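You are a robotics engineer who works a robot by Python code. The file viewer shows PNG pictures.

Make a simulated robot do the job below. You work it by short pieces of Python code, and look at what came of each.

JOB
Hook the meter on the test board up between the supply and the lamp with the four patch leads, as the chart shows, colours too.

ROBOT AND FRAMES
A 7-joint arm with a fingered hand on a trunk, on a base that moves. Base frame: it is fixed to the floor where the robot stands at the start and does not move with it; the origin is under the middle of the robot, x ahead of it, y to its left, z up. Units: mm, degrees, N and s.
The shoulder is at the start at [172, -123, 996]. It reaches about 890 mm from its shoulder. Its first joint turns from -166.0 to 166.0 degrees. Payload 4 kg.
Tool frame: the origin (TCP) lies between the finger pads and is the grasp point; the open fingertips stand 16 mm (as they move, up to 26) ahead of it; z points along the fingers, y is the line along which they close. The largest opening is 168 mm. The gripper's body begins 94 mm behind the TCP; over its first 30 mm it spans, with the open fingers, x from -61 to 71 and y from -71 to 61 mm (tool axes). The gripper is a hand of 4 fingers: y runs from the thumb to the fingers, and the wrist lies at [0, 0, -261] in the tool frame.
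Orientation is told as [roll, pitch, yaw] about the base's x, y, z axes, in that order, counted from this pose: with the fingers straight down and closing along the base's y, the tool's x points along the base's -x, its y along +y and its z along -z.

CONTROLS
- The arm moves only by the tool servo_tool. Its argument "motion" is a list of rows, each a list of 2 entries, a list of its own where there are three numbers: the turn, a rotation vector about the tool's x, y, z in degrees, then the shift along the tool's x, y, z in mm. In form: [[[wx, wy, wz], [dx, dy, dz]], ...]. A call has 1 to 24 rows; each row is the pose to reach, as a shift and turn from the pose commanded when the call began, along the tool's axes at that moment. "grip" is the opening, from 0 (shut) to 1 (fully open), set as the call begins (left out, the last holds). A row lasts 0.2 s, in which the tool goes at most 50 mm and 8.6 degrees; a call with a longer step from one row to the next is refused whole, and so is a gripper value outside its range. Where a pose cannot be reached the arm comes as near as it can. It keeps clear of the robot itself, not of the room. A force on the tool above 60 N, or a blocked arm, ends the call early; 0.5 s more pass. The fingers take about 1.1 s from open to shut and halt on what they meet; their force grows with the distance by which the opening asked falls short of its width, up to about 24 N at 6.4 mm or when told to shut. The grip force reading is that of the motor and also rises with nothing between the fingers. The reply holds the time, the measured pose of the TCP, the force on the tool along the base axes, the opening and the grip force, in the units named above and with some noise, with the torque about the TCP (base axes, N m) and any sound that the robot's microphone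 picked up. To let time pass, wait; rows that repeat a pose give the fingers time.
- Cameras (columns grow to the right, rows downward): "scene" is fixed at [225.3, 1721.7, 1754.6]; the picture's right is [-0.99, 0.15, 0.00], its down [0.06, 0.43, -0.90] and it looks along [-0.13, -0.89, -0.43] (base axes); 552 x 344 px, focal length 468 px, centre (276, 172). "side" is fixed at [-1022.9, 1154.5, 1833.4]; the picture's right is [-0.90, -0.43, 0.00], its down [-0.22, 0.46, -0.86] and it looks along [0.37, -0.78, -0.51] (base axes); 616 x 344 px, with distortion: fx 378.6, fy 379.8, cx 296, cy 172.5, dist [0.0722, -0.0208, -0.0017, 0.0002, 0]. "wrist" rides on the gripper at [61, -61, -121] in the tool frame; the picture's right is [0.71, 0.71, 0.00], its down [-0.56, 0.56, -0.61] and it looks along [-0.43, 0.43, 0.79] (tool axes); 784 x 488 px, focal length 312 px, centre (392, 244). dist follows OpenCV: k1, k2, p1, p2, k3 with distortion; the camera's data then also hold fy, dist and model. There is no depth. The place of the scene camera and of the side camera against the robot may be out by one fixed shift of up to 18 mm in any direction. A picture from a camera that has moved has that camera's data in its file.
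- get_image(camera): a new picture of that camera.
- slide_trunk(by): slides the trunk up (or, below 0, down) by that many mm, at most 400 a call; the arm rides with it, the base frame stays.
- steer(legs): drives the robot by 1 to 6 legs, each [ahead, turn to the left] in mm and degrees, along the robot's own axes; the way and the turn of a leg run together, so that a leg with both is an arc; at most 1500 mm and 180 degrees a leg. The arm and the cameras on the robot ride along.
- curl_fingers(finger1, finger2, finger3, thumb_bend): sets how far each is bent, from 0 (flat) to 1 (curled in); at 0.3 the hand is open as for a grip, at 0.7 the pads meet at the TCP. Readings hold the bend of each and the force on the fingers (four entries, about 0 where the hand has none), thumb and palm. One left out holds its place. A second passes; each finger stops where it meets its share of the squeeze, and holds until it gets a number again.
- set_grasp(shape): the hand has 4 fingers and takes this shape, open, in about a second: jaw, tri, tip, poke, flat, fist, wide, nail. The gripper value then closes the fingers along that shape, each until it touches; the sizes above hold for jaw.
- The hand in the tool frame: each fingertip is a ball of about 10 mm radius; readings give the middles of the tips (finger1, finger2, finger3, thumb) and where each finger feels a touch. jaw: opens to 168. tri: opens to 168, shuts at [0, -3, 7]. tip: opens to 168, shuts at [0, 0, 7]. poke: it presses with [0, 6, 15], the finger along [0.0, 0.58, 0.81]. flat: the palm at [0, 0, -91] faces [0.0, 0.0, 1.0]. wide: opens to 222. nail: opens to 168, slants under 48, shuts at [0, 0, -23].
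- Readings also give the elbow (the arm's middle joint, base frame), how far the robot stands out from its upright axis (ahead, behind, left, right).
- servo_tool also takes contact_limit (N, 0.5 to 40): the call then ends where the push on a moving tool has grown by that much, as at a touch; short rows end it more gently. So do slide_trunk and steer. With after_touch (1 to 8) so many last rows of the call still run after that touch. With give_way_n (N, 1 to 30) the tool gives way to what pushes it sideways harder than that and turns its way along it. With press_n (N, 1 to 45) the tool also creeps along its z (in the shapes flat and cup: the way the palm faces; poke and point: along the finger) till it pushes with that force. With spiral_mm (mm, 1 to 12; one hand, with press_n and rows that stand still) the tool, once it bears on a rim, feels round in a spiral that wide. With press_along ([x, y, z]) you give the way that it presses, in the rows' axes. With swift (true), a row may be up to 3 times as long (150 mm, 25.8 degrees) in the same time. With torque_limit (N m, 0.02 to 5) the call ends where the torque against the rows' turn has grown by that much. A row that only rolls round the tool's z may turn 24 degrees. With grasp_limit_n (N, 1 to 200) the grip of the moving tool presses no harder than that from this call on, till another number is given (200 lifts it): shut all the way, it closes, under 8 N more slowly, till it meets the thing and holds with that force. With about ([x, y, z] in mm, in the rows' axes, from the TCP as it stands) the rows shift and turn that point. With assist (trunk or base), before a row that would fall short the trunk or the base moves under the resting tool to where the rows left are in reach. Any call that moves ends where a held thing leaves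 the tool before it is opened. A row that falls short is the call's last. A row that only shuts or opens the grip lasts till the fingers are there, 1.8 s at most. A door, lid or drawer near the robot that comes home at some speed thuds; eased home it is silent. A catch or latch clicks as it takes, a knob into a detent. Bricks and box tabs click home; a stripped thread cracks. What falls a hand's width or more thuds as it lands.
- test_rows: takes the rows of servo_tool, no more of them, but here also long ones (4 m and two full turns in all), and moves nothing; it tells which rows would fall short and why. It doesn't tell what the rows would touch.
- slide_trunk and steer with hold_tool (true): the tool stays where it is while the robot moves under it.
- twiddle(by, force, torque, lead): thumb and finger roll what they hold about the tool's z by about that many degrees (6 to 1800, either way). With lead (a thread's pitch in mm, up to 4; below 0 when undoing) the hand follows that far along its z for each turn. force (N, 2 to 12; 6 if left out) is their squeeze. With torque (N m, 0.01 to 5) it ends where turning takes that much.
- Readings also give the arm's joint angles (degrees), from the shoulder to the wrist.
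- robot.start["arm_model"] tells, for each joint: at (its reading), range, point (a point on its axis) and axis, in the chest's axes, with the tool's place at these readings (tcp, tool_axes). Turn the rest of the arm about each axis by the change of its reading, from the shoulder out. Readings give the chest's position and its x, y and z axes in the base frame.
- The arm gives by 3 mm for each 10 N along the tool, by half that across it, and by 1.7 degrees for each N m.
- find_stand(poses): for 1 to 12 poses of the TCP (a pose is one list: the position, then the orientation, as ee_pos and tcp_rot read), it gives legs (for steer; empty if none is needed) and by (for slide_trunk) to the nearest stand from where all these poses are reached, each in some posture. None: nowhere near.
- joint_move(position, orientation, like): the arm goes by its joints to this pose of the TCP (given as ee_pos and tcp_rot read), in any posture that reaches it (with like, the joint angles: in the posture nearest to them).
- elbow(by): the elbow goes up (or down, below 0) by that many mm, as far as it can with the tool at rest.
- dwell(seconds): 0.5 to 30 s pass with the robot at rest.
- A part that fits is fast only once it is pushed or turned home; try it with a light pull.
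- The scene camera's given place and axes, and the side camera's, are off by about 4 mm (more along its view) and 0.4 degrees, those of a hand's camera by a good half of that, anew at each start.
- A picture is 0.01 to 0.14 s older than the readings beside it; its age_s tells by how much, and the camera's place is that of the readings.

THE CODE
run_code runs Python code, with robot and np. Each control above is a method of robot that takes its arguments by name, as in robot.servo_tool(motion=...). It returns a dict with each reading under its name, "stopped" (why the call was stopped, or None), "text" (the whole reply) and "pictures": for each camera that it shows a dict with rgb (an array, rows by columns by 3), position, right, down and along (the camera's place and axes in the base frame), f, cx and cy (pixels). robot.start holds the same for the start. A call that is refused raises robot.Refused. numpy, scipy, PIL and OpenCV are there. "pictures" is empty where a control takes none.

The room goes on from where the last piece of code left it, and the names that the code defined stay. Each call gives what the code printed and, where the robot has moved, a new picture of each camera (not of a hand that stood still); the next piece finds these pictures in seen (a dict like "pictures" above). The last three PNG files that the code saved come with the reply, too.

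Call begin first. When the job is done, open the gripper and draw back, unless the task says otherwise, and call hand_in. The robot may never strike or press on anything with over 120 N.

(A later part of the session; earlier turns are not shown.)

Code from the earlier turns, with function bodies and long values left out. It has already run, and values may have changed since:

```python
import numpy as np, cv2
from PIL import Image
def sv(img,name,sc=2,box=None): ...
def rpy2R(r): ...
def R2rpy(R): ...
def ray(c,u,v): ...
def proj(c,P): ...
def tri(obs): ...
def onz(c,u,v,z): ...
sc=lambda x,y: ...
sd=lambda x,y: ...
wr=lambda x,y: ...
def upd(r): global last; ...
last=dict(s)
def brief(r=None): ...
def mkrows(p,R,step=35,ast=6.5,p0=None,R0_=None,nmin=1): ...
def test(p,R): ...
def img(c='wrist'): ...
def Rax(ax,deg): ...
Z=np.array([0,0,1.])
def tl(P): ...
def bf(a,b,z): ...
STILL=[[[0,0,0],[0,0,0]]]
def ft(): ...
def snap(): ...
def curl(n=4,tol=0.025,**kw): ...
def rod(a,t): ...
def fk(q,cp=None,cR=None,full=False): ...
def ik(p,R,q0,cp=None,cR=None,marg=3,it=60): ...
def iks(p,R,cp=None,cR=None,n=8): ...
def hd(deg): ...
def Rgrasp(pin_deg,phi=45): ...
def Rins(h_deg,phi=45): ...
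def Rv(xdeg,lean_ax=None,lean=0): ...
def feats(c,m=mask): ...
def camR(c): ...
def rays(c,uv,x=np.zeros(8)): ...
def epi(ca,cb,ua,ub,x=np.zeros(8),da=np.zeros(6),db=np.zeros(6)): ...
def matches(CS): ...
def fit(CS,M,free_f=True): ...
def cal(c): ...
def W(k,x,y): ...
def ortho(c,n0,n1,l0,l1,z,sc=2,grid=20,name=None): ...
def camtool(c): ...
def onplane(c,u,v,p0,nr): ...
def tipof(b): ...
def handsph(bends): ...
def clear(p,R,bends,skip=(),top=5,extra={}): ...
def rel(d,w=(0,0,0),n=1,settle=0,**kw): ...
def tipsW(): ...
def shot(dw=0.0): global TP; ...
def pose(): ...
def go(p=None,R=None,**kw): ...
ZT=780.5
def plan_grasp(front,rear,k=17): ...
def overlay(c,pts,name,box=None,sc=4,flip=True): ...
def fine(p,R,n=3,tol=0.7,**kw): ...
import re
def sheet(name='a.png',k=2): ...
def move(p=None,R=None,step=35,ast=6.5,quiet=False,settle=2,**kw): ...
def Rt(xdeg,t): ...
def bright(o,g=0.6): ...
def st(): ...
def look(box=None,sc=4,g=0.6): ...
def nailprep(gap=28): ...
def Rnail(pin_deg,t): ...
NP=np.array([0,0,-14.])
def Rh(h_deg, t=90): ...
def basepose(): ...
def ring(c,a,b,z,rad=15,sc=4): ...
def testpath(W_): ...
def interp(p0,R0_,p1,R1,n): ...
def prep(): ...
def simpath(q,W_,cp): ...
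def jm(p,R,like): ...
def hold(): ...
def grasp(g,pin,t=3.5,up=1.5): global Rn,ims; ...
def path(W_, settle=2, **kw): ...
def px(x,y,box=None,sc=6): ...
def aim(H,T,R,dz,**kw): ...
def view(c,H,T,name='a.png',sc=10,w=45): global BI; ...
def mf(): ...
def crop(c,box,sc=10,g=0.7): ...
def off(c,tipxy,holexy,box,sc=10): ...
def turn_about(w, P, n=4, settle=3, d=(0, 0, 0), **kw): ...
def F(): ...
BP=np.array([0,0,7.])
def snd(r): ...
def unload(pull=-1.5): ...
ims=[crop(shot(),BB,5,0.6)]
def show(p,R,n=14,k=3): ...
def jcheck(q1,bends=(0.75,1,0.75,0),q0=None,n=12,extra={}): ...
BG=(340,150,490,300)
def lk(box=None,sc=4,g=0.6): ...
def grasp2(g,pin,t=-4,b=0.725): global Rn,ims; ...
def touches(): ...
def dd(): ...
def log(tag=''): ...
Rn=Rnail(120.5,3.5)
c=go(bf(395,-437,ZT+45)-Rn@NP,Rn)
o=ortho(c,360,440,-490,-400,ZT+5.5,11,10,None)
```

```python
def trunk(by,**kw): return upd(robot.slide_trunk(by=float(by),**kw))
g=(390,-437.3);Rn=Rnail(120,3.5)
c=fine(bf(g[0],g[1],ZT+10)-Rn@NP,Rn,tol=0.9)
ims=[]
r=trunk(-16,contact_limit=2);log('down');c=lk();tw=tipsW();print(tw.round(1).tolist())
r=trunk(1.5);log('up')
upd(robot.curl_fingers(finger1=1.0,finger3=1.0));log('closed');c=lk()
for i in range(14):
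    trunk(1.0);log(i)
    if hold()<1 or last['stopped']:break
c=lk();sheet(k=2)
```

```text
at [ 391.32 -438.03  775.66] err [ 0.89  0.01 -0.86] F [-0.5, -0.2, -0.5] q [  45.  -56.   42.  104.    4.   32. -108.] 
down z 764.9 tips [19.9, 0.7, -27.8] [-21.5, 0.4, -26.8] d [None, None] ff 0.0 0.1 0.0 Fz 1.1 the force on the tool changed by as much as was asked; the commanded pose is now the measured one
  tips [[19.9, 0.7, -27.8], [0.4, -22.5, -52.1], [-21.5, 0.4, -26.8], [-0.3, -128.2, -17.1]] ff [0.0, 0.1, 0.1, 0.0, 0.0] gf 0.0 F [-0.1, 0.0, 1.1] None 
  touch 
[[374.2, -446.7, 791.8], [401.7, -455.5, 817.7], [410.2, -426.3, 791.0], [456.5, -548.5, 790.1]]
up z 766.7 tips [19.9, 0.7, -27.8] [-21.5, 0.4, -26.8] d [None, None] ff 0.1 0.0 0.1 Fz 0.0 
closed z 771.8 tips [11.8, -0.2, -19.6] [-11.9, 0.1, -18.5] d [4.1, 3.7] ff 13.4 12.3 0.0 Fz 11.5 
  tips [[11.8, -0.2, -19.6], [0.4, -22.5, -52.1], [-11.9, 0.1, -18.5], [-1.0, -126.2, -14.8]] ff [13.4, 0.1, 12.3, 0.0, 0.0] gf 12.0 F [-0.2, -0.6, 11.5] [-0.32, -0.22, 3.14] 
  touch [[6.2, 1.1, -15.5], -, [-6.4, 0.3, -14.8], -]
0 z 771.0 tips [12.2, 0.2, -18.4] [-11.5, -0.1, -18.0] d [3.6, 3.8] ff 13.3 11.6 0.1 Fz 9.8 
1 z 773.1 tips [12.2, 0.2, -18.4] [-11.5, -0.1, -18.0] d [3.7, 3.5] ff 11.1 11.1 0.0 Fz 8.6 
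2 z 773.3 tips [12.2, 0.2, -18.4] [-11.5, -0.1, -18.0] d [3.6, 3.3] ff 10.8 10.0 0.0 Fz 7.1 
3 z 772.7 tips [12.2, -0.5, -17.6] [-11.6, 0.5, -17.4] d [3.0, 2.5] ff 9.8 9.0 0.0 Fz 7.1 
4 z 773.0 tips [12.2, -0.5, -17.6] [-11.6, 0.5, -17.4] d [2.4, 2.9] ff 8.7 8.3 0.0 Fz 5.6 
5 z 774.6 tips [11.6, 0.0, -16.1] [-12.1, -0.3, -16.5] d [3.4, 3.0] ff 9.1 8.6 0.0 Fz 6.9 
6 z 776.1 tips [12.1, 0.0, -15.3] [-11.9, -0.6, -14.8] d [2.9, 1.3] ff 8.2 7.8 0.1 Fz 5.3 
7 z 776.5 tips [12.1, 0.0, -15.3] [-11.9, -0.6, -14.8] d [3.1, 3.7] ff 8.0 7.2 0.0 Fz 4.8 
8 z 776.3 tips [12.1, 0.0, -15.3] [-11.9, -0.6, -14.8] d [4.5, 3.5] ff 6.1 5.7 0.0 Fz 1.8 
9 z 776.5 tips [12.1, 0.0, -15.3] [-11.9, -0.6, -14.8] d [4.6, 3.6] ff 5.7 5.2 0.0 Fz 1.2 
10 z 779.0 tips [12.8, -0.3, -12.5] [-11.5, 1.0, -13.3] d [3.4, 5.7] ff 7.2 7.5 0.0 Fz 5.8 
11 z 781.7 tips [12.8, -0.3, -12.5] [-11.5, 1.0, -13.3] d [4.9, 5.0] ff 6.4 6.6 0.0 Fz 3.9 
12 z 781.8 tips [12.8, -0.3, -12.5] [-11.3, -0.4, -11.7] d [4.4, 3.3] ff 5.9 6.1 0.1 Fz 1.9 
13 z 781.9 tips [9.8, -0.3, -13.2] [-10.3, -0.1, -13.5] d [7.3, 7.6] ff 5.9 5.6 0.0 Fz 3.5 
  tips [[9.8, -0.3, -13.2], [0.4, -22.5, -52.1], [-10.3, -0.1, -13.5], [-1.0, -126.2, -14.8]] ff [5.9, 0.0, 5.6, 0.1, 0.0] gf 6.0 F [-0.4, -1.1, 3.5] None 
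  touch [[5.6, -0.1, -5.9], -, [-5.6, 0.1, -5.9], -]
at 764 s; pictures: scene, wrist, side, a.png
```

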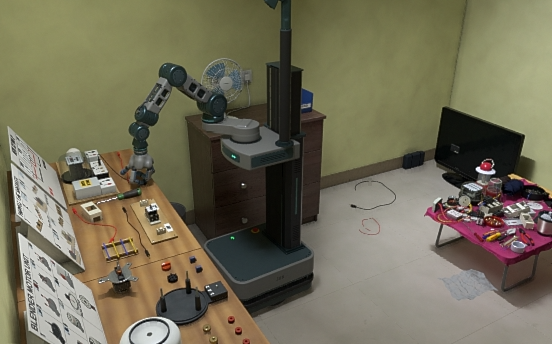

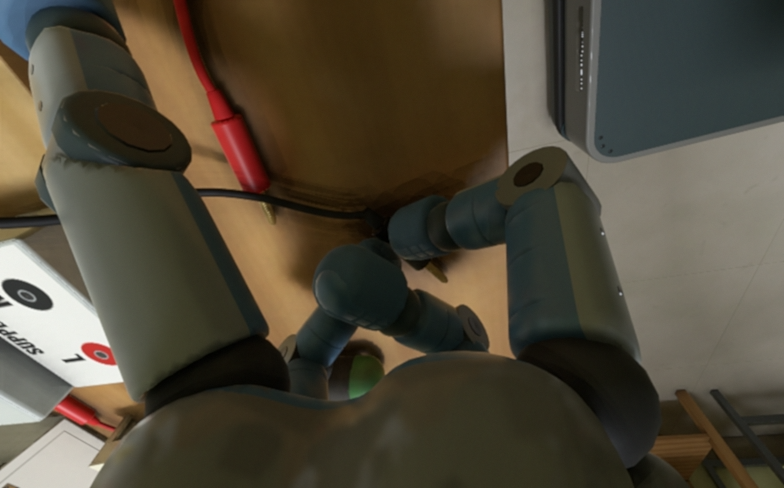

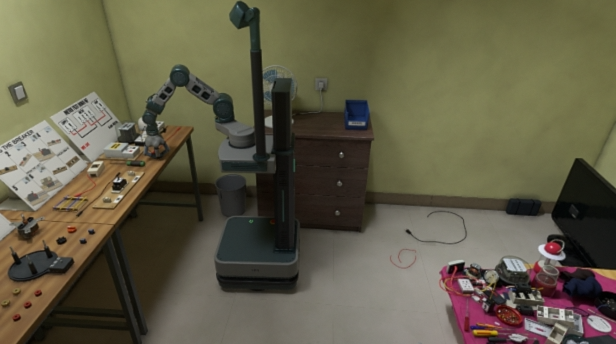

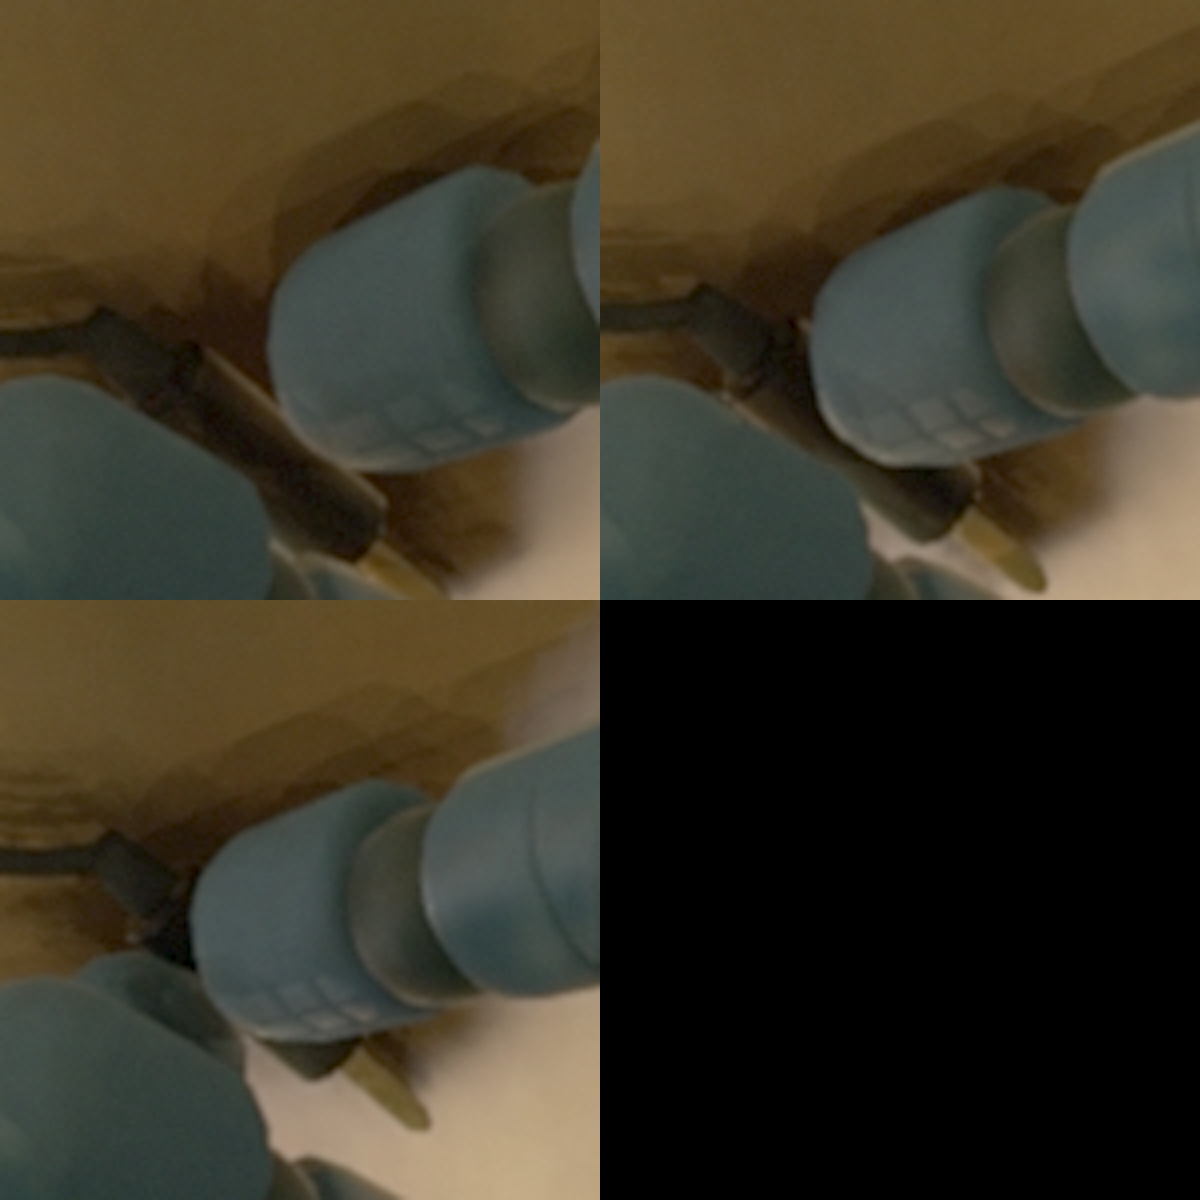

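```python
ims=[]
for i in range(8):
    trunk(1.0);log(i)
    if hold()<1 or last['stopped']:break
c=lk();print(last['trunk travel left (down, up)']);sheet(k=2)
```

```text
0 z 782.0 tips [9.8, -0.3, -13.2] [-10.3, -0.1, -13.5] d [7.8, 7.8] ff 5.1 5.2 0.0 Fz 2.8 
1 z 783.1 tips [9.4, -0.2, -13.3] [-10.3, -0.1, -13.5] d [9.2, 8.2] ff 4.1 3.9 0.0 Fz 0.9 
2 z 785.0 tips [9.4, -0.2, -13.3] [-10.6, 0.2, -12.4] d [10.1, 10.2] ff 4.4 4.1 0.1 Fz 1.1 
3 z 785.5 tips [7.5, 0.1, -10.5] [-8.5, 0.1, -11.4] d [7.0, 9.0] ff 6.1 5.6 0.1 Fz 2.5 
4 z 785.8 tips [7.5, 0.1, -10.5] [-8.5, 0.1, -11.4] d [6.7, 7.8] ff 4.5 4.4 0.0 Fz 1.7 
5 z 786.8 tips [7.5, 0.1, -10.5] [-7.9, -0.2, -11.7] d [9.0, 10.1] ff 4.1 4.0 0.1 Fz 0.4 
6 z 788.3 tips [7.5, 0.1, -10.5] [-7.9, -0.2, -11.7] d [8.4, 9.5] ff 4.1 4.2 0.0 Fz 0.1 
7 z 788.4 tips [7.5, 0.1, -10.5] [-7.9, -0.2, -11.7] d [8.7, 10.4] ff 4.1 4.1 0.1 Fz -0.3 
  tips [[7.5, 0.1, -10.5], [0.4, -22.5, -52.1], [-7.9, -0.2, -11.7], [-1.0, -126.2, -14.8]] ff [4.1, 0.0, 4.1, 0.1, 0.1] gf 4.0 F [0.1, 0.7, -0.3] None 
  touch [[3.7, 0.4, -1.8], -, [-4.3, 0.5, -1.3], -]
[-581.0, 9.0]
at 768 s; pictures: scene, wrist, side, a.png
```

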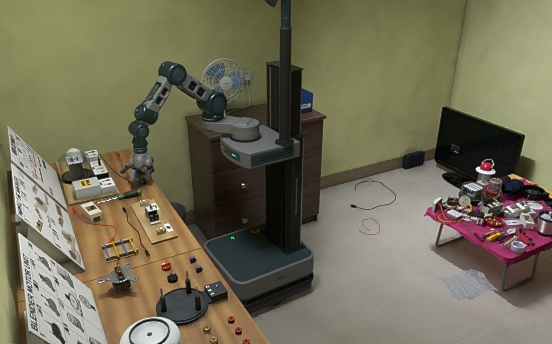

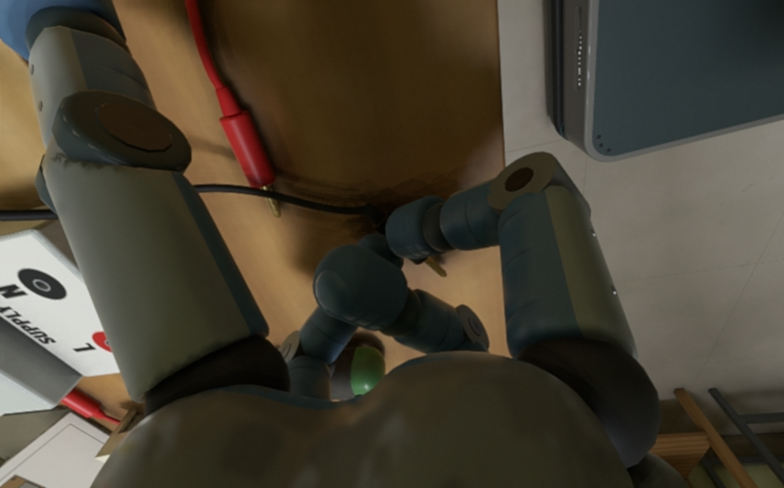

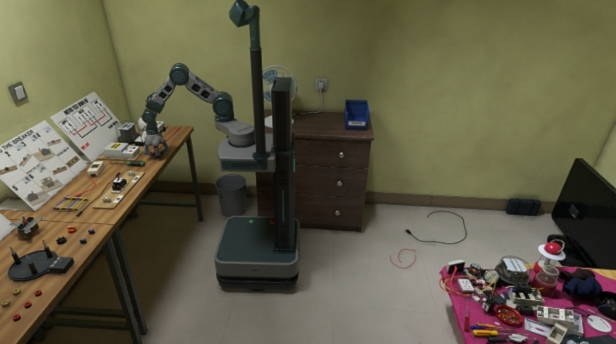

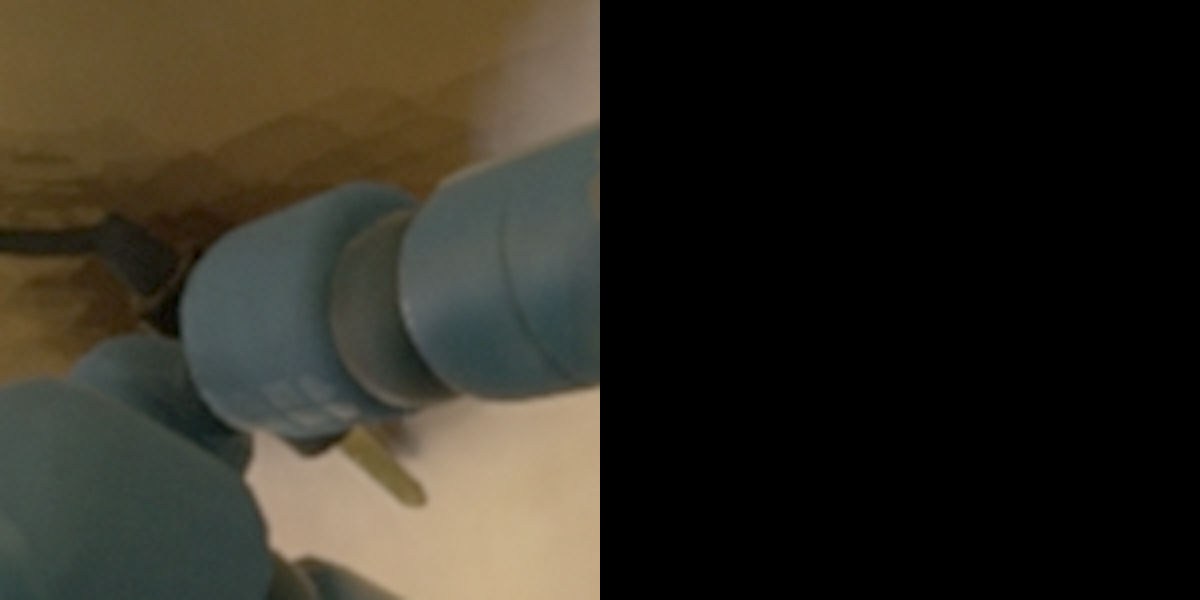

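```python
for i in range(3):
    trunk(2.5);log(i)
    if hold()<1 or last['stopped']:break
c=lk();upd(robot.dwell(seconds=2));log('wait');c=lk();sheet(k=3)
```

```text
0 z 790.9 tips [7.5, 0.1, -10.5] [-7.9, -0.2, -11.7] d [8.8, 9.4] ff 4.0 4.0 0.0 Fz 0.5 
1 z 793.5 tips [7.5, 0.1, -10.5] [-7.9, -0.2, -11.7] d [8.2, 9.4] ff 4.1 4.1 0.0 Fz 1.2 
2 z 796.2 tips [7.5, 0.1, -10.5] [-7.9, -0.2, -11.7] d [8.4, 10.0] ff 4.1 4.0 0.0 Fz -0.1 
  tips [[7.5, 0.1, -10.5], [0.4, -22.5, -52.1], [-7.9, -0.2, -11.7], [-1.0, -126.2, -14.8]] ff [4.1, 0.0, 4.0, 0.0, 0.0] gf 3.6 F [0.5, -0.5, -0.1] None 
  touch [[5.0, -0.3, -2.1], -, [-5.0, 0.7, -1.7], -]
wait z 796.3 tips [7.5, 0.1, -10.5] [-7.9, -0.2, -11.7] d [8.4, 9.3] ff 4.0 4.0 0.0 Fz -0.5 
  tips [[7.5, 0.1, -10.5], [0.4, -22.5, -52.1], [-7.9, -0.2, -11.7], [-1.0, -126.2, -14.8]] ff [4.0, 0.0, 4.0, 0.0, 0.0] gf 4.4 F [0.4, -0.2, -0.5] [-0.26, 0.12, -0.18] 
  touch [[3.1, 0.2, -2.1], -, [-5.0, -0.3, -2.4], -]
at 772 s; pictures: scene, wrist, side, a.png
```

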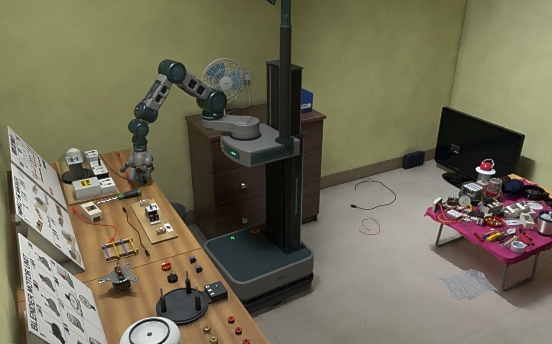

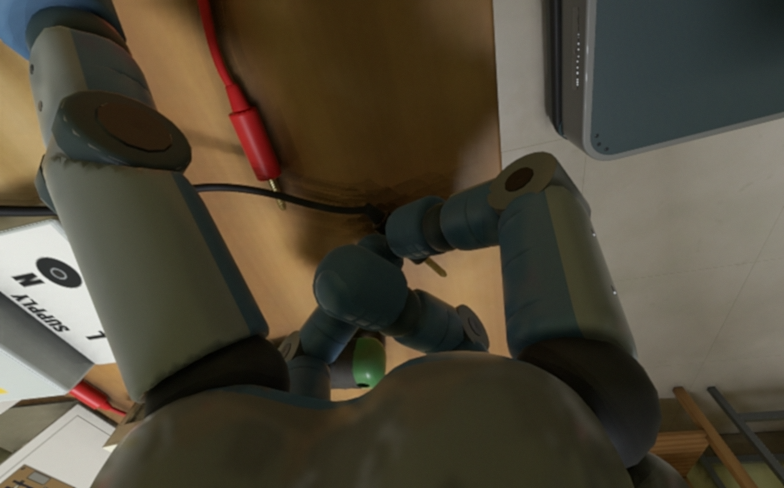

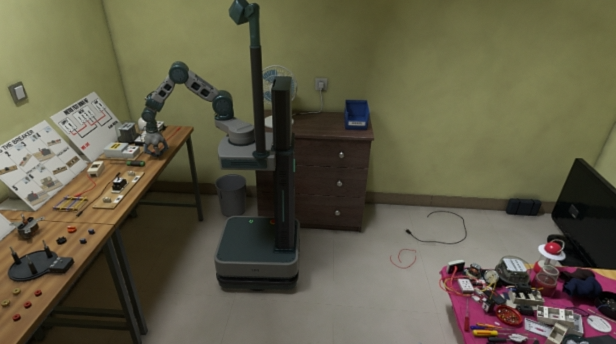

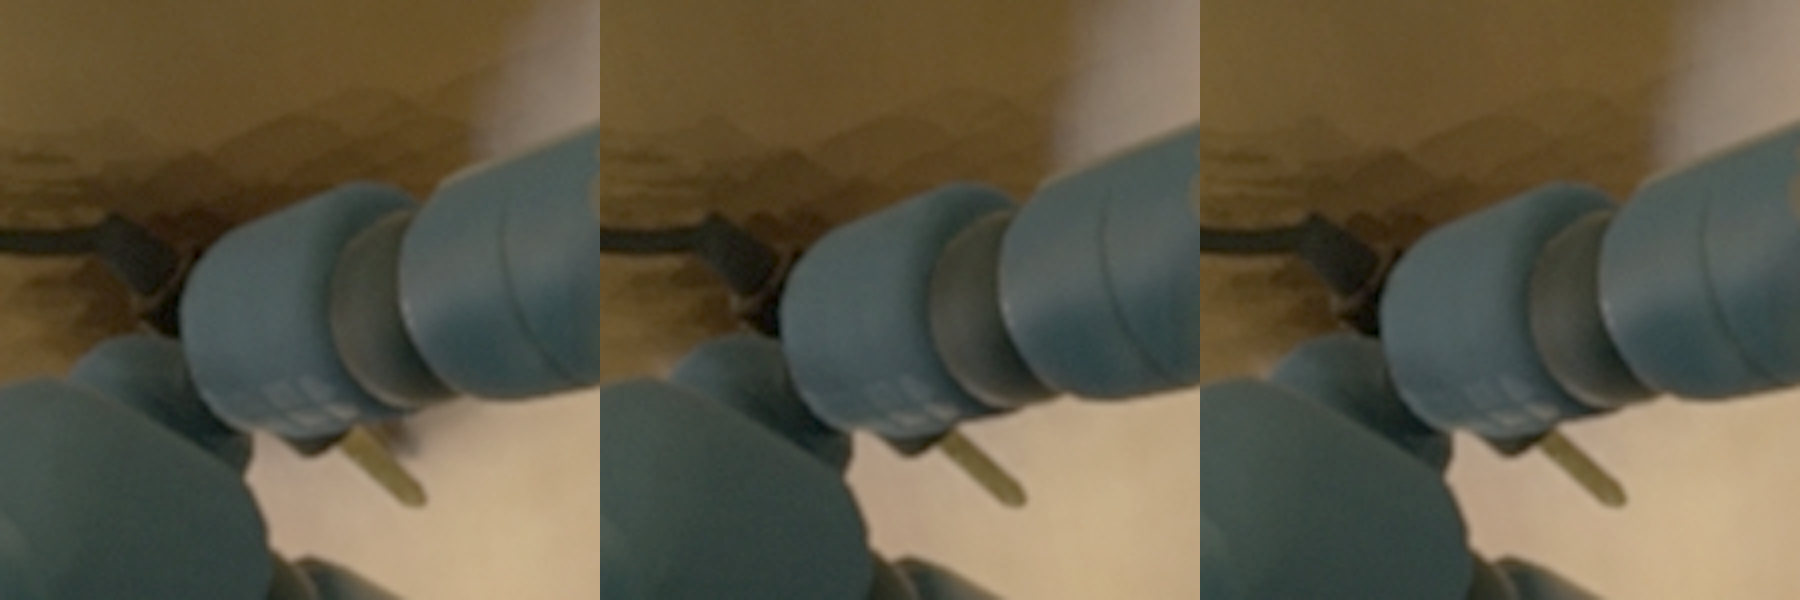

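```python
p1,R1=pose()
pa=bf(410,-450,865)
W_=[(pa,R1)]+interp(pa,R1,bf(480,-470,915),Rh(0,90),10)
print(testpath(W_+[(bf(538,-469,862),Rh(0,91)),(bf(538,-469,855),Rh(0,90))]))
print(min((clear(p,R,(0.75,1,0.75,0),top=1)[0],i) for i,(p,R) in enumerate(W_)))
```

```text
every row is in reach
((65.6, 'metT', 'f4tip'), 0)
at 772 s; pictures: scene, wrist, side
```

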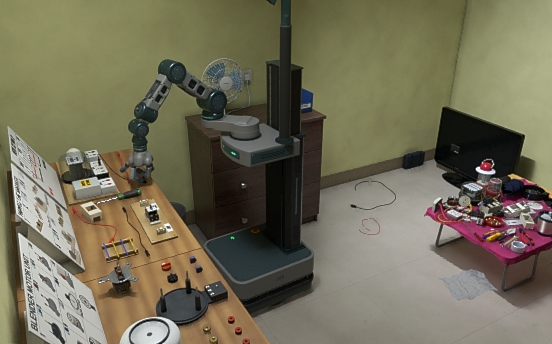

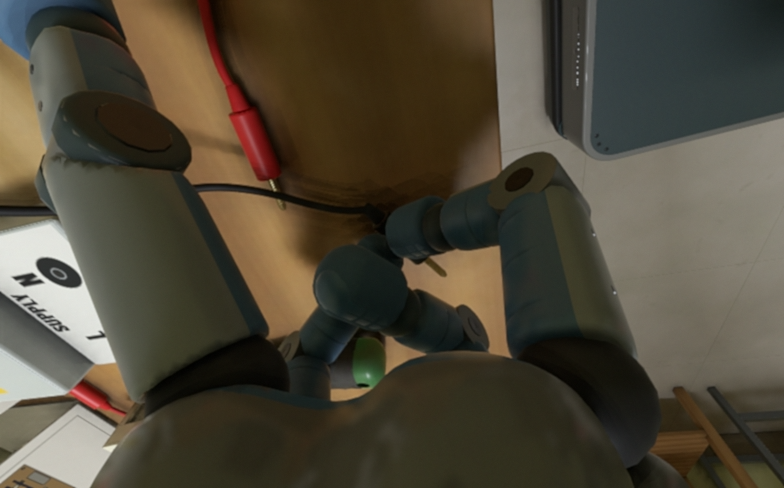

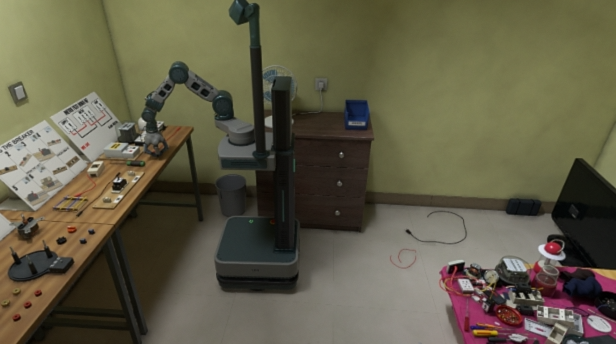

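```python
c=path(W_[:1],step=8);log()
if hold()>2:
    c=path(W_[1:],step=10);log()
sv(c['rgb'],'a.png',2)
```

```text
at [ 409.56 -448.35  867.3 ] err [-0.44  1.65  2.3 ] 0.1 q [  44.  -54.   34.  100.    5.   44. -111.] hold 4.0 chest 1103.6
 z 865.6 tips [7.5, 0.1, -10.5] [-7.9, -0.2, -11.7] d [8.4, 10.0] ff 4.2 4.0 0.0 Fz -0.5 
STOP stopped in row 5: the held thing left the tool; the commanded pose is now the measured one ]
joints allow a turn about the tool's z of: [290.0, -50.0]
trunk travel left (down, up): [-587.0, 3.0]
robot x, y, heading: [-27.6, -440.8, 23.1]
stands out: [676.0, 255.0, 267.0, 267.0]
chest position: [-23.7, -440.2, 1103.6]
chest axes: [[0.9187, 0.395, -0.0002], [-0.395, 0.9187, 0.0], [0.0002, 0.0, 1.0]]
stopped in row 5: the held thing left the tool; the commanded pose is now the measured one
at [ 419.81 -453.    868.47] err [-60.19  17.   -46.53] 89.5 q [  46.  -61.   30.  108.   13.   32. -116.] hold 0.0 chest 1103.6
 z 870.2 tips [7.7, 0.4, -12.1] [-6.8, 0.2, -12.5] d [None, None] ff 0.0 0.1 0.1 Fz -0.5 stopped in row 5: the held thing left the tool; the commanded pose is now the measured one
at 777 s; pictures: scene, wrist, side, a.png
```

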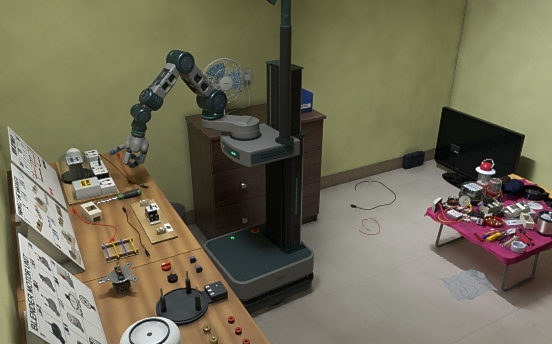

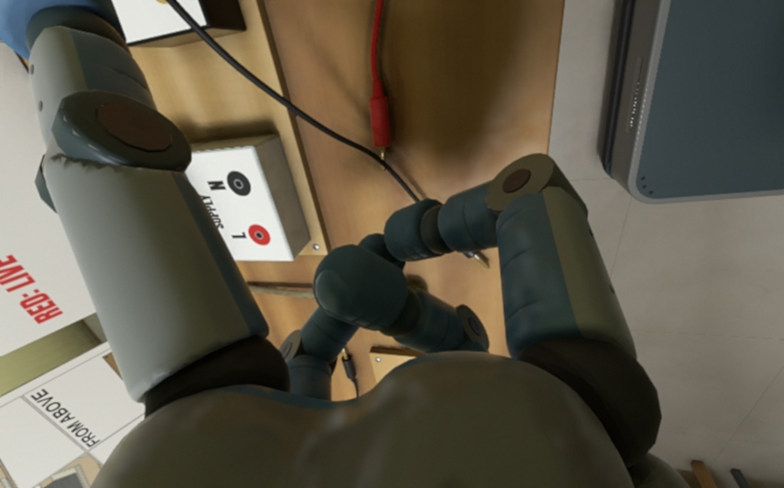

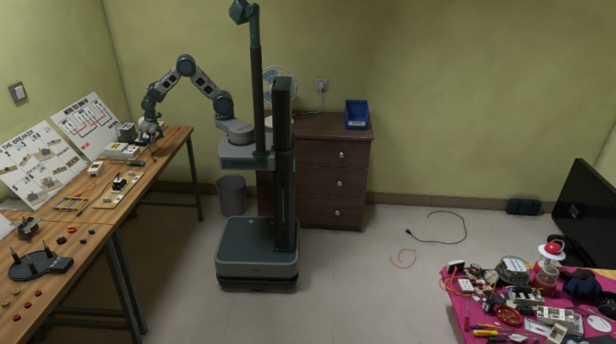

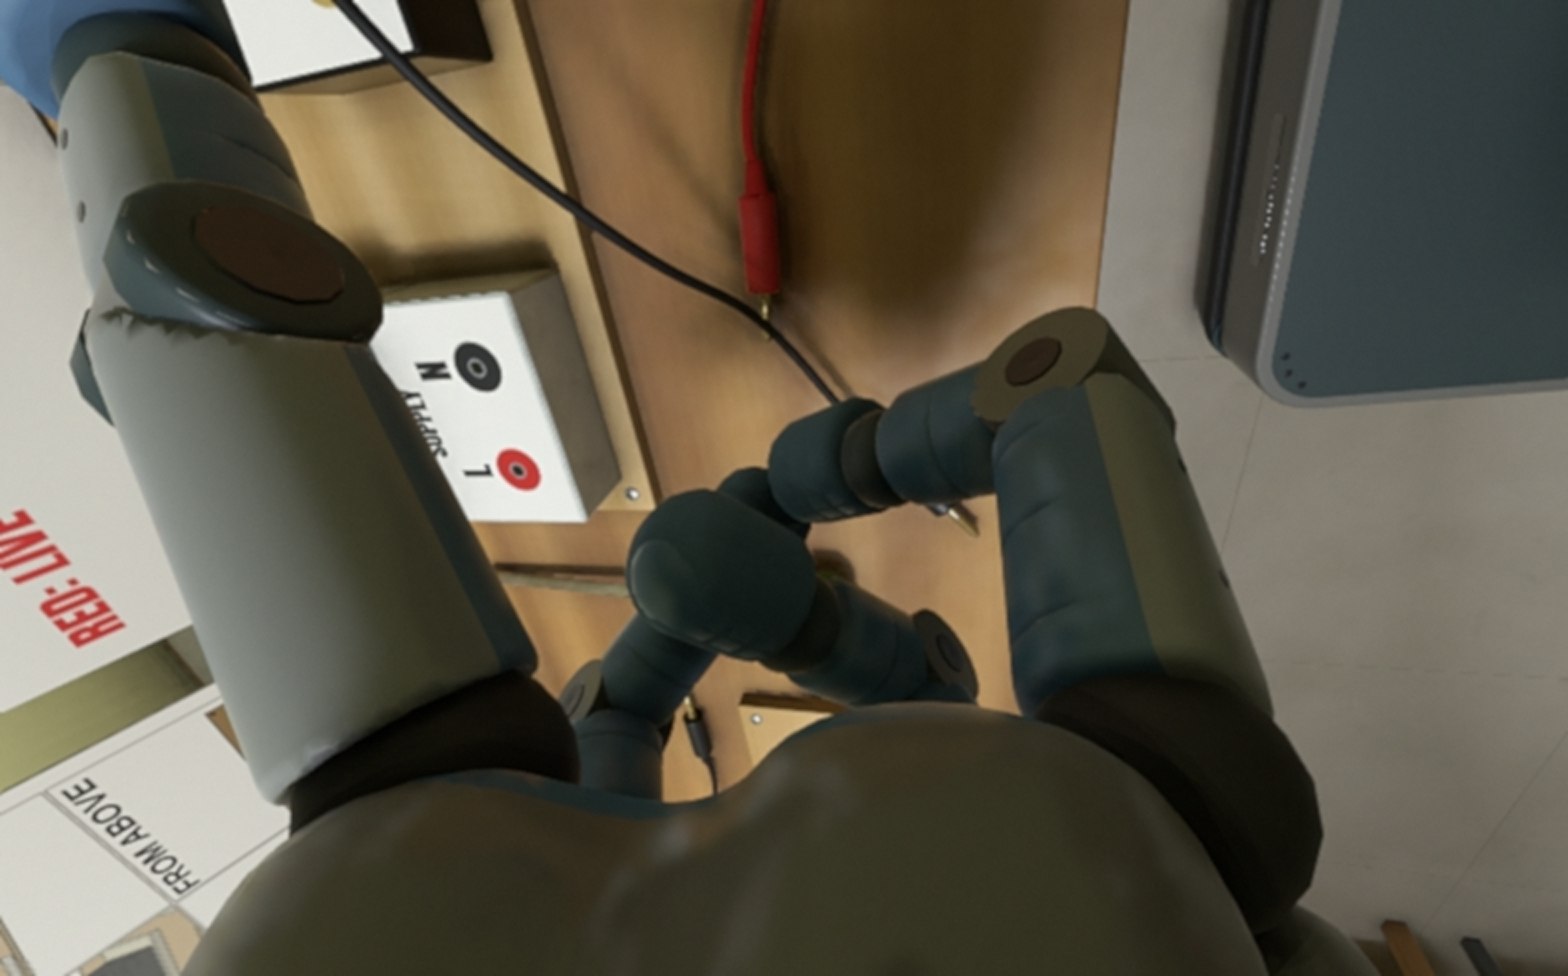

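```python
Rn=Rnail(125,3.5)
c=go(bf(400,-440,880),Rn)
def tp_(tag): 
    t=last['fingertips'];print(tag,t[0],t[2],'f2',t[1],'th',t[3],last['bend'],last['finger forces'][:4])
def poke():
    upd(robot.set_grasp(shape='poke'))
    for i in range(5):
        upd(robot.dwell(seconds=1.0))
        t=np.array(last['fingertips'])
        if abs(t[0,0]-21)<2 and abs(t[2,0]+21)<2 and t[0,2]<-23.5 and t[2,2]<-23.5:break
curl(finger1=0.55,finger3=0.55);curl(finger2=0.6)
poke();tp_('poke')
upd(robot.servo_tool(motion=STILL*3,grip=0.0));upd(robot.dwell(seconds=1));tp_('poke grip0')
upd(robot.servo_tool(motion=STILL*3,grip=1.0));upd(robot.dwell(seconds=1));tp_('poke grip1')
upd(robot.curl_fingers(thumb_bend=0.0));upd(robot.dwell(seconds=0.6));tp_('thumb')
for L in (7,12):
    upd(robot.servo_tool(motion=STILL,grasp_limit_n=L))
    upd(robot.curl_fingers(finger1=1.0,finger3=1.0));tp_('L%d'%L)
    upd(robot.dwell(seconds=1));tp_('  +1s')
    upd(robot.dwell(seconds=1));tp_('  +2s')
    upd(robot.servo_tool(motion=STILL,grasp_limit_n=200))
    poke();tp_('poke')
    upd(robot.curl_fingers(thumb_bend=0.0));upd(robot.dwell(seconds=0.6))
```

```text
at [ 399.79 -437.63  879.71] err [-0.21  2.37 -0.29] 0.1 F [-0.1, -0.3, -0.3] q [  44.  -56.   30.  103.    5.   45. -115.] 
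fingers gap 118.5 bend [0.57, 1.0, 0.57, 0.0] tips [[38.3, -0.2, 5.0], [0.4, -22.5, -52.1], [-36.9, 0.5, 4.6], [-1.0, -126.2, -14.8]] gf 0.0 [0.0, 0.0, 0.0, 0.0, 0.1, 0.0]
fingers gap 119.5 bend [0.55, 0.61, 0.55, 0.0] tips [[40.9, 0.1, 7.1], [-0.9, 28.5, 5.6], [-40.9, -0.1, 6.3], [-1.0, -126.2, -14.8]] gf 0.0 [0.0, 0.0, 0.0, 0.1, 0.0, 0.1]
poke [21.8, 0.3, -26.1] [-21.0, 0.1, -26.0] f2 [0.2, 20.7, -25.9] th [0.2, 0.0, 6.6] [0.73, 0.73, 0.73, 0.7] [0.0, 0.1, 0.0, 0.0]
poke grip0 [21.8, 0.3, -26.1] [-21.0, 0.1, -26.0] f2 [0.2, 20.7, -25.9] th [0.2, 0.0, 6.6] [0.73, 0.73, 0.73, 0.7] [0.1, 0.0, 0.0, 0.0]
poke grip1 [21.8, 0.3, -26.1] [-21.0, 0.1, -26.0] f2 [0.2, 20.7, -25.9] th [0.2, 0.0, 6.6] [0.73, 0.73, 0.73, 0.7] [0.0, 0.0, 0.1, 0.0]
thumb [21.8, 0.3, -26.1] [-21.0, 0.1, -26.0] f2 [0.2, 20.7, -25.9] th [-0.1, -103.8, 3.5] [0.73, 0.73, 0.73, 0.3] [0.0, 0.0, 0.0, 0.1]
L7 [14.6, 0.3, -22.7] [-14.4, 0.1, -23.1] f2 [0.2, 20.7, -25.9] th [-0.5, -122.9, -13.2] [0.75, 0.73, 0.75, 0.04] [0.0, 0.1, 0.0, 0.1]
  +1s [8.7, -0.3, -22.1] [-9.7, -0.5, -22.1] f2 [0.2, 20.7, -25.9] th [-0.5, -122.9, -13.2] [0.77, 0.73, 0.77, 0.04] [0.0, 0.1, 0.1, 0.1]
  +2s [7.1, -0.7, -22.6] [-9.3, 0.5, -21.7] f2 [0.2, 20.7, -25.9] th [-0.5, -122.9, -13.2] [0.78, 0.73, 0.78, 0.04] [0.0, 0.0, 0.1, 0.1]
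poke [20.7, -0.5, -26.0] [-21.2, -0.2, -25.5] f2 [0.2, 20.7, -25.9] th [-0.1, -0.2, 6.7] [0.73, 0.73, 0.73, 0.7] [0.0, 0.0, 0.1, 0.0]
L12 [12.0, 0.4, -23.8] [-12.1, -0.2, -22.8] f2 [0.2, 20.7, -25.9] th [0.0, -125.6, -14.0] [0.76, 0.73, 0.77, 0.04] [0.0, 0.1, 0.0, 0.1]
  +1s [8.2, 0.2, -23.8] [-7.9, -0.3, -22.6] f2 [0.2, 20.7, -25.9] th [0.0, -125.6, -14.0] [0.78, 0.73, 0.78, 0.04] [0.0, 0.0, 0.1, 0.0]
  +2s [7.1, -0.5, -22.8] [-7.9, -0.3, -22.6] f2 [0.2, 20.7, -25.9] th [0.0, -125.6, -14.0] [0.78, 0.73, 0.78, 0.04] [0.1, 0.1, 0.1, 0.0]
poke [21.0, -0.5, -25.4] [-20.8, 0.1, -26.1] f2 [0.2, 20.7, -25.9] th [0.5, 0.1, 7.5] [0.73, 0.73, 0.73, 0.7] [0.0, 0.0, 0.0, 0.0]
at 810 s; pictures: scene, wrist, side
```

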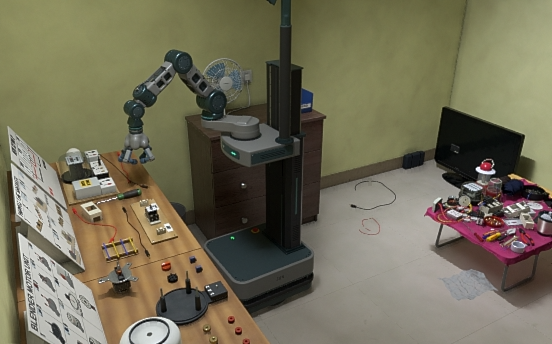

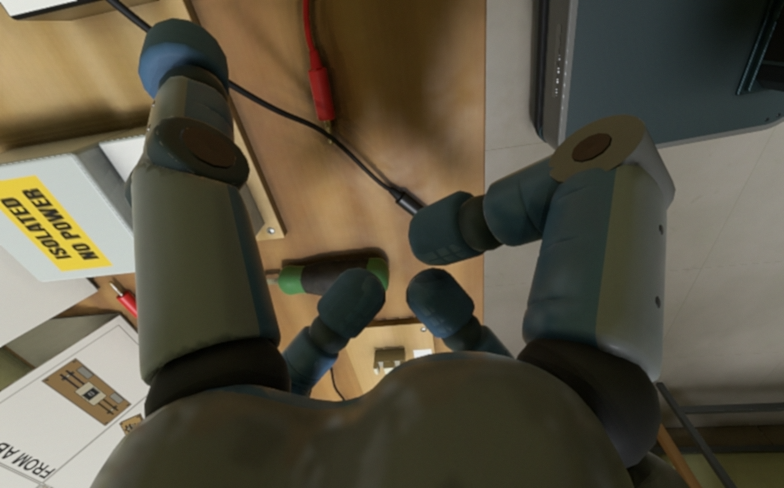

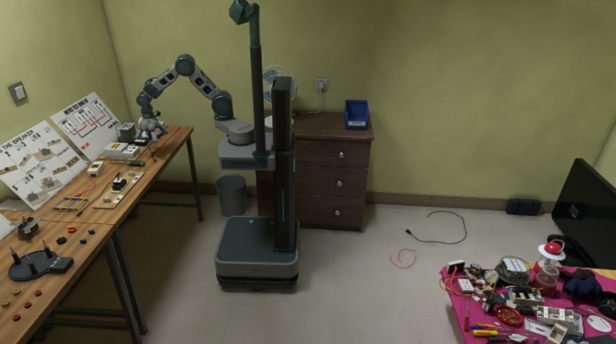

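```python
upd(robot.dwell(seconds=1.0))
upd(robot.curl_fingers(finger2=1.0));upd(robot.dwell(seconds=2.5));ft()
c=go(bf(392,-432,ZT+55)-Rn@NP,Rn)
o=ortho(c,350,450,-480,-380,ZT+5.5,10,10,None);Image.fromarray(bright(o,0.7)).save('a.png')
Image.fromarray(crop(c,(380,260,520,380),8,0.55)).save('b.png')
```

```text
fingers gap 112.1 bend [0.73, 1.0, 0.73, 0.04] tips [[21.0, -0.5, -25.4], [0.6, -22.6, -51.5], [-20.8, 0.1, -26.1], [0.7, -124.9, -13.8]] gf 0.0 [0.0, 0.1, 0.0, 0.0, 0.0, 0.1]
at [ 388.42 -436.45  821.33] err [-4.07 -3.75 -0.2 ] 0.3 F [0.9, -1.0, 0.4] q [  44.  -56.   37.  106.    4.   36. -113.]
at 816 s; pictures: scene, wrist, side, a.png, b.png
```

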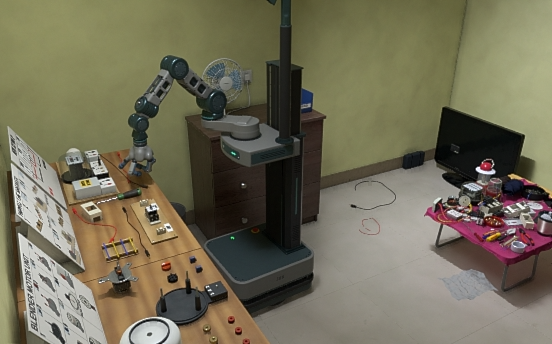

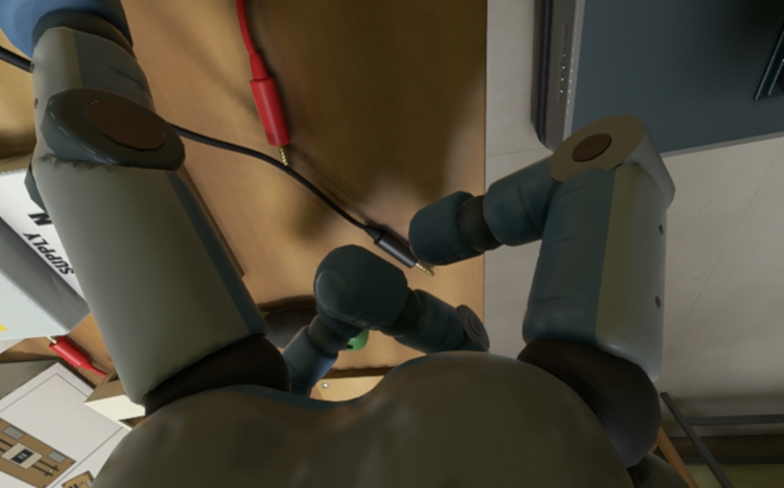

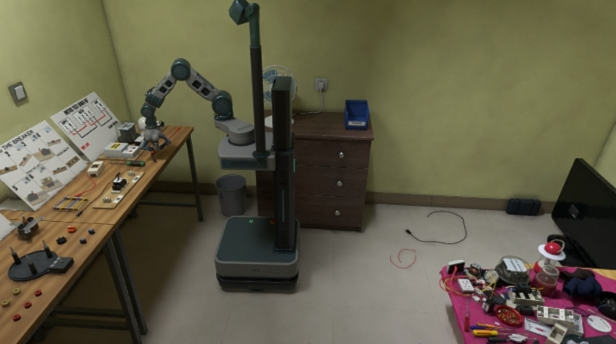

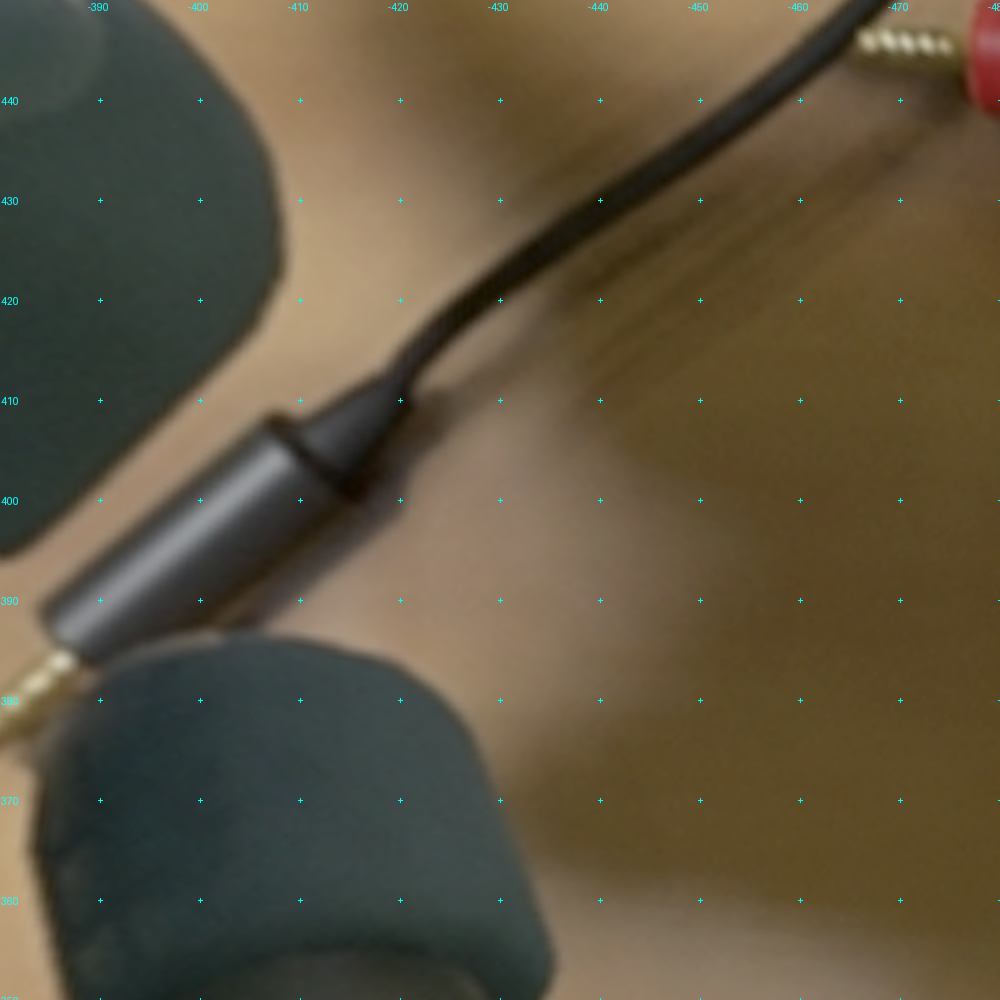

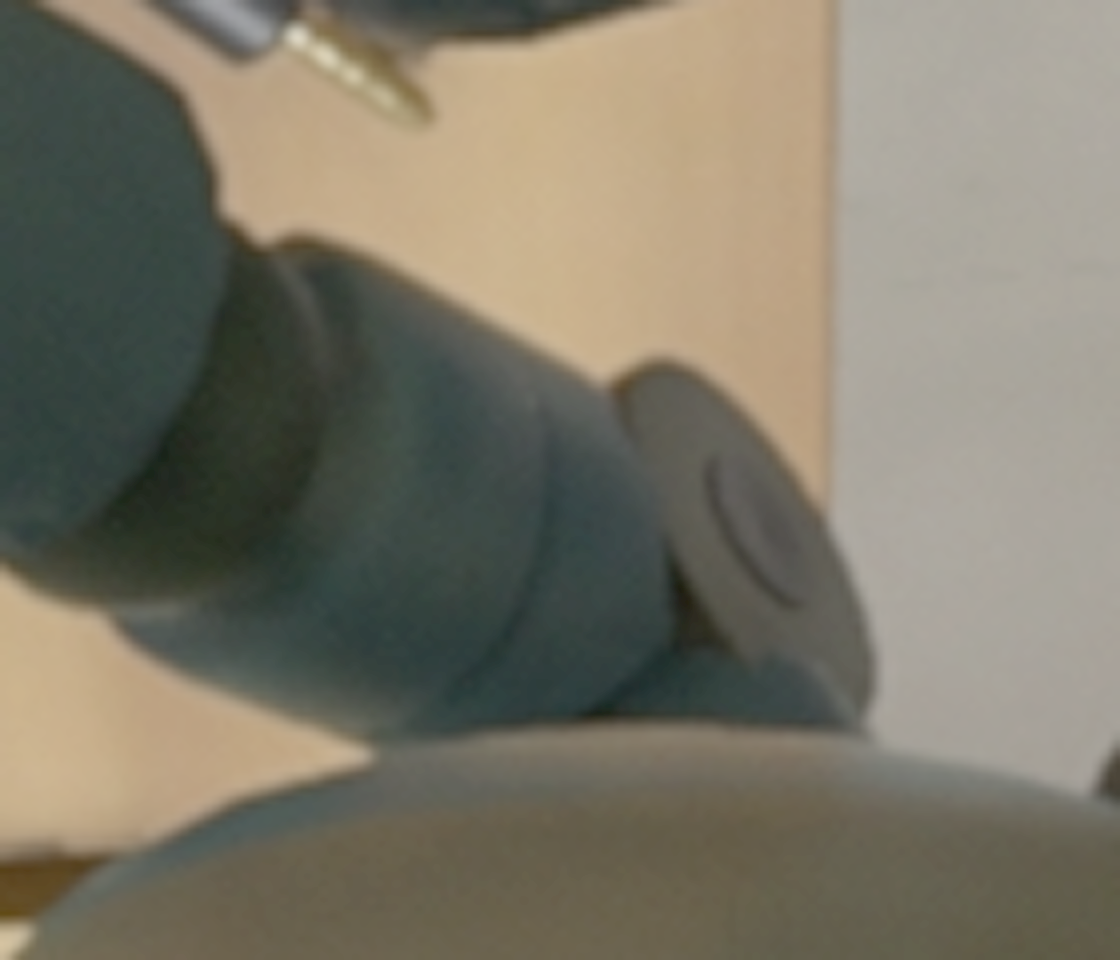

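```python
ct=camtool(c)
for x0 in (10,12,14):
    print(x0,[onplane(ct,*px(x,y,(380,260),8),[x0,0,0],[1,0,0]).round(1).tolist() for x,y in [(755,532),(660,358),(745,400),(820,505),(875,680)]], onplane(ct,592,147,[0,-x0,0],[0,1,0]).round(1))
```

```text
10 [[10.0, 34.7, -43.0], [10.0, 29.1, -34.8], [10.0, 37.4, -32.7], [10.0, 42.9, -36.8], [10.0, 43.5, -47.6]] [ 75.4 -10.  -49.9]
12 [[12.0, 30.8, -46.2], [12.0, 25.5, -38.3], [12.0, 33.4, -36.3], [12.0, 38.7, -40.2], [12.0, 39.3, -50.6]] [ 74.9 -12.  -52.7]
14 [[14.0, 26.9, -49.4], [14.0, 21.8, -41.8], [14.0, 29.4, -39.8], [14.0, 34.5, -43.6], [14.0, 35.1, -53.6]] [ 74.4 -14.  -55.4]
at 816 s; pictures: none, as the robot has not moved
```

```python
_tipof=tipof
def tipof(b):
    return np.array(b,float) if isinstance(b,tuple) else _tipof(b)
NO=((21,-26),1.0,(21,-26),0.0);NC=((9,-23),1.0,(9,-23),0.0)
NQ=np.array([0,0,-16.4])  # point that meets the bench
g=(407.9,-416.2);Rn=Rnail(121,5)
print(clear(bf(g[0],g[1],ZT)-Rn@NQ,Rn,NO,skip=('table',),top=3))
c=go(bf(g[0],g[1],ZT+30)-Rn@NQ,Rn,quiet=True)
c=fine(bf(g[0],g[1],ZT+8)-Rn@NQ,Rn,tol=0.9,n=4)
ims=[]
r=trunk(-14,contact_limit=2);log('down');c=lk();tw=tipsW();print(tw.round(1).tolist(),((tw[0]+tw[2])/2).round(1))
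r=trunk(1.5);log('up')
upd(robot.servo_tool(motion=STILL,grasp_limit_n=12))
upd(robot.curl_fingers(finger1=1.0,finger3=1.0));log('closing')
for i in range(3):
    upd(robot.dwell(seconds=0.8));log('  w')
c=lk();sheet(k=2)
```

```text
[(-3.7, 'sdr', 'f3dist1.0'), (21.3, 'board', 'f4tip'), (42.0, 'supT', 'f3dist1.0')]
at [ 407.33 -417.63  771.19] err [-1.3  -0.21 -0.97] F [0.2, -0.1, -0.1] q [  40.  -53.   47.  100.    5.   31. -108.] 
down z 763.5 tips [20.7, -0.3, -26.6] [-20.5, -0.1, -26.7] d [None, None] ff 0.2 0.1 0.2 Fz 0.3 the force on the tool changed by as much as was asked; the commanded pose is now the measured one
  tips [[20.7, -0.3, -26.6], [-0.1, -24.0, -53.1], [-20.5, -0.1, -26.7], [0.2, -126.5, -14.6]] ff [0.2, 0.1, 0.1, 0.0, 0.2] gf 0.5 F [0.4, 0.8, 0.3] None 
  touch 
[[390.2, -427.9, 789.7], [419.1, -435.4, 818.1], [425.4, -406.5, 789.7], [473.2, -525.9, 788.6]] [ 407.8 -417.2  789.7]
up z 764.8 tips [20.9, 0.0, -26.8] [-20.5, -0.1, -26.7] d [None, None] ff 0.0 0.0 0.0 Fz 0.2 
closing z 766.0 tips [12.3, 0.0, -24.0] [-12.2, 0.5, -23.2] d [7.6, 7.6] ff 1.2 1.3 0.0 Fz 1.3 
  w z 767.2 tips [10.1, 0.3, -22.4] [-10.6, -0.1, -23.9] d [4.9, 6.7] ff 4.5 4.0 0.1 Fz 5.2 
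  w z 767.2 tips [10.1, 0.3, -22.4] [-10.6, -0.1, -23.9] d [5.2, 6.7] ff 4.5 4.0 0.1 Fz 4.6 
  w z 767.2 tips [10.1, 0.3, -22.4] [-10.6, -0.1, -23.9] d [4.9, 7.3] ff 4.5 3.9 0.1 Fz 5.8 
  tips [[10.1, 0.3, -22.4], [-0.1, -24.0, -53.1], [-10.6, -0.1, -23.9], [0.5, -127.7, -14.9]] ff [4.5, 0.0, 3.9, 0.0, 0.1] gf 4.1 F [-1.0, 0.1, 5.8] [-0.7, -0.41, 4.55] 
  touch [[4.0, 3.6, -17.5], -, [-4.4, 3.4, -16.6], -]
at 826 s; pictures: scene, wrist, side, a.png
```

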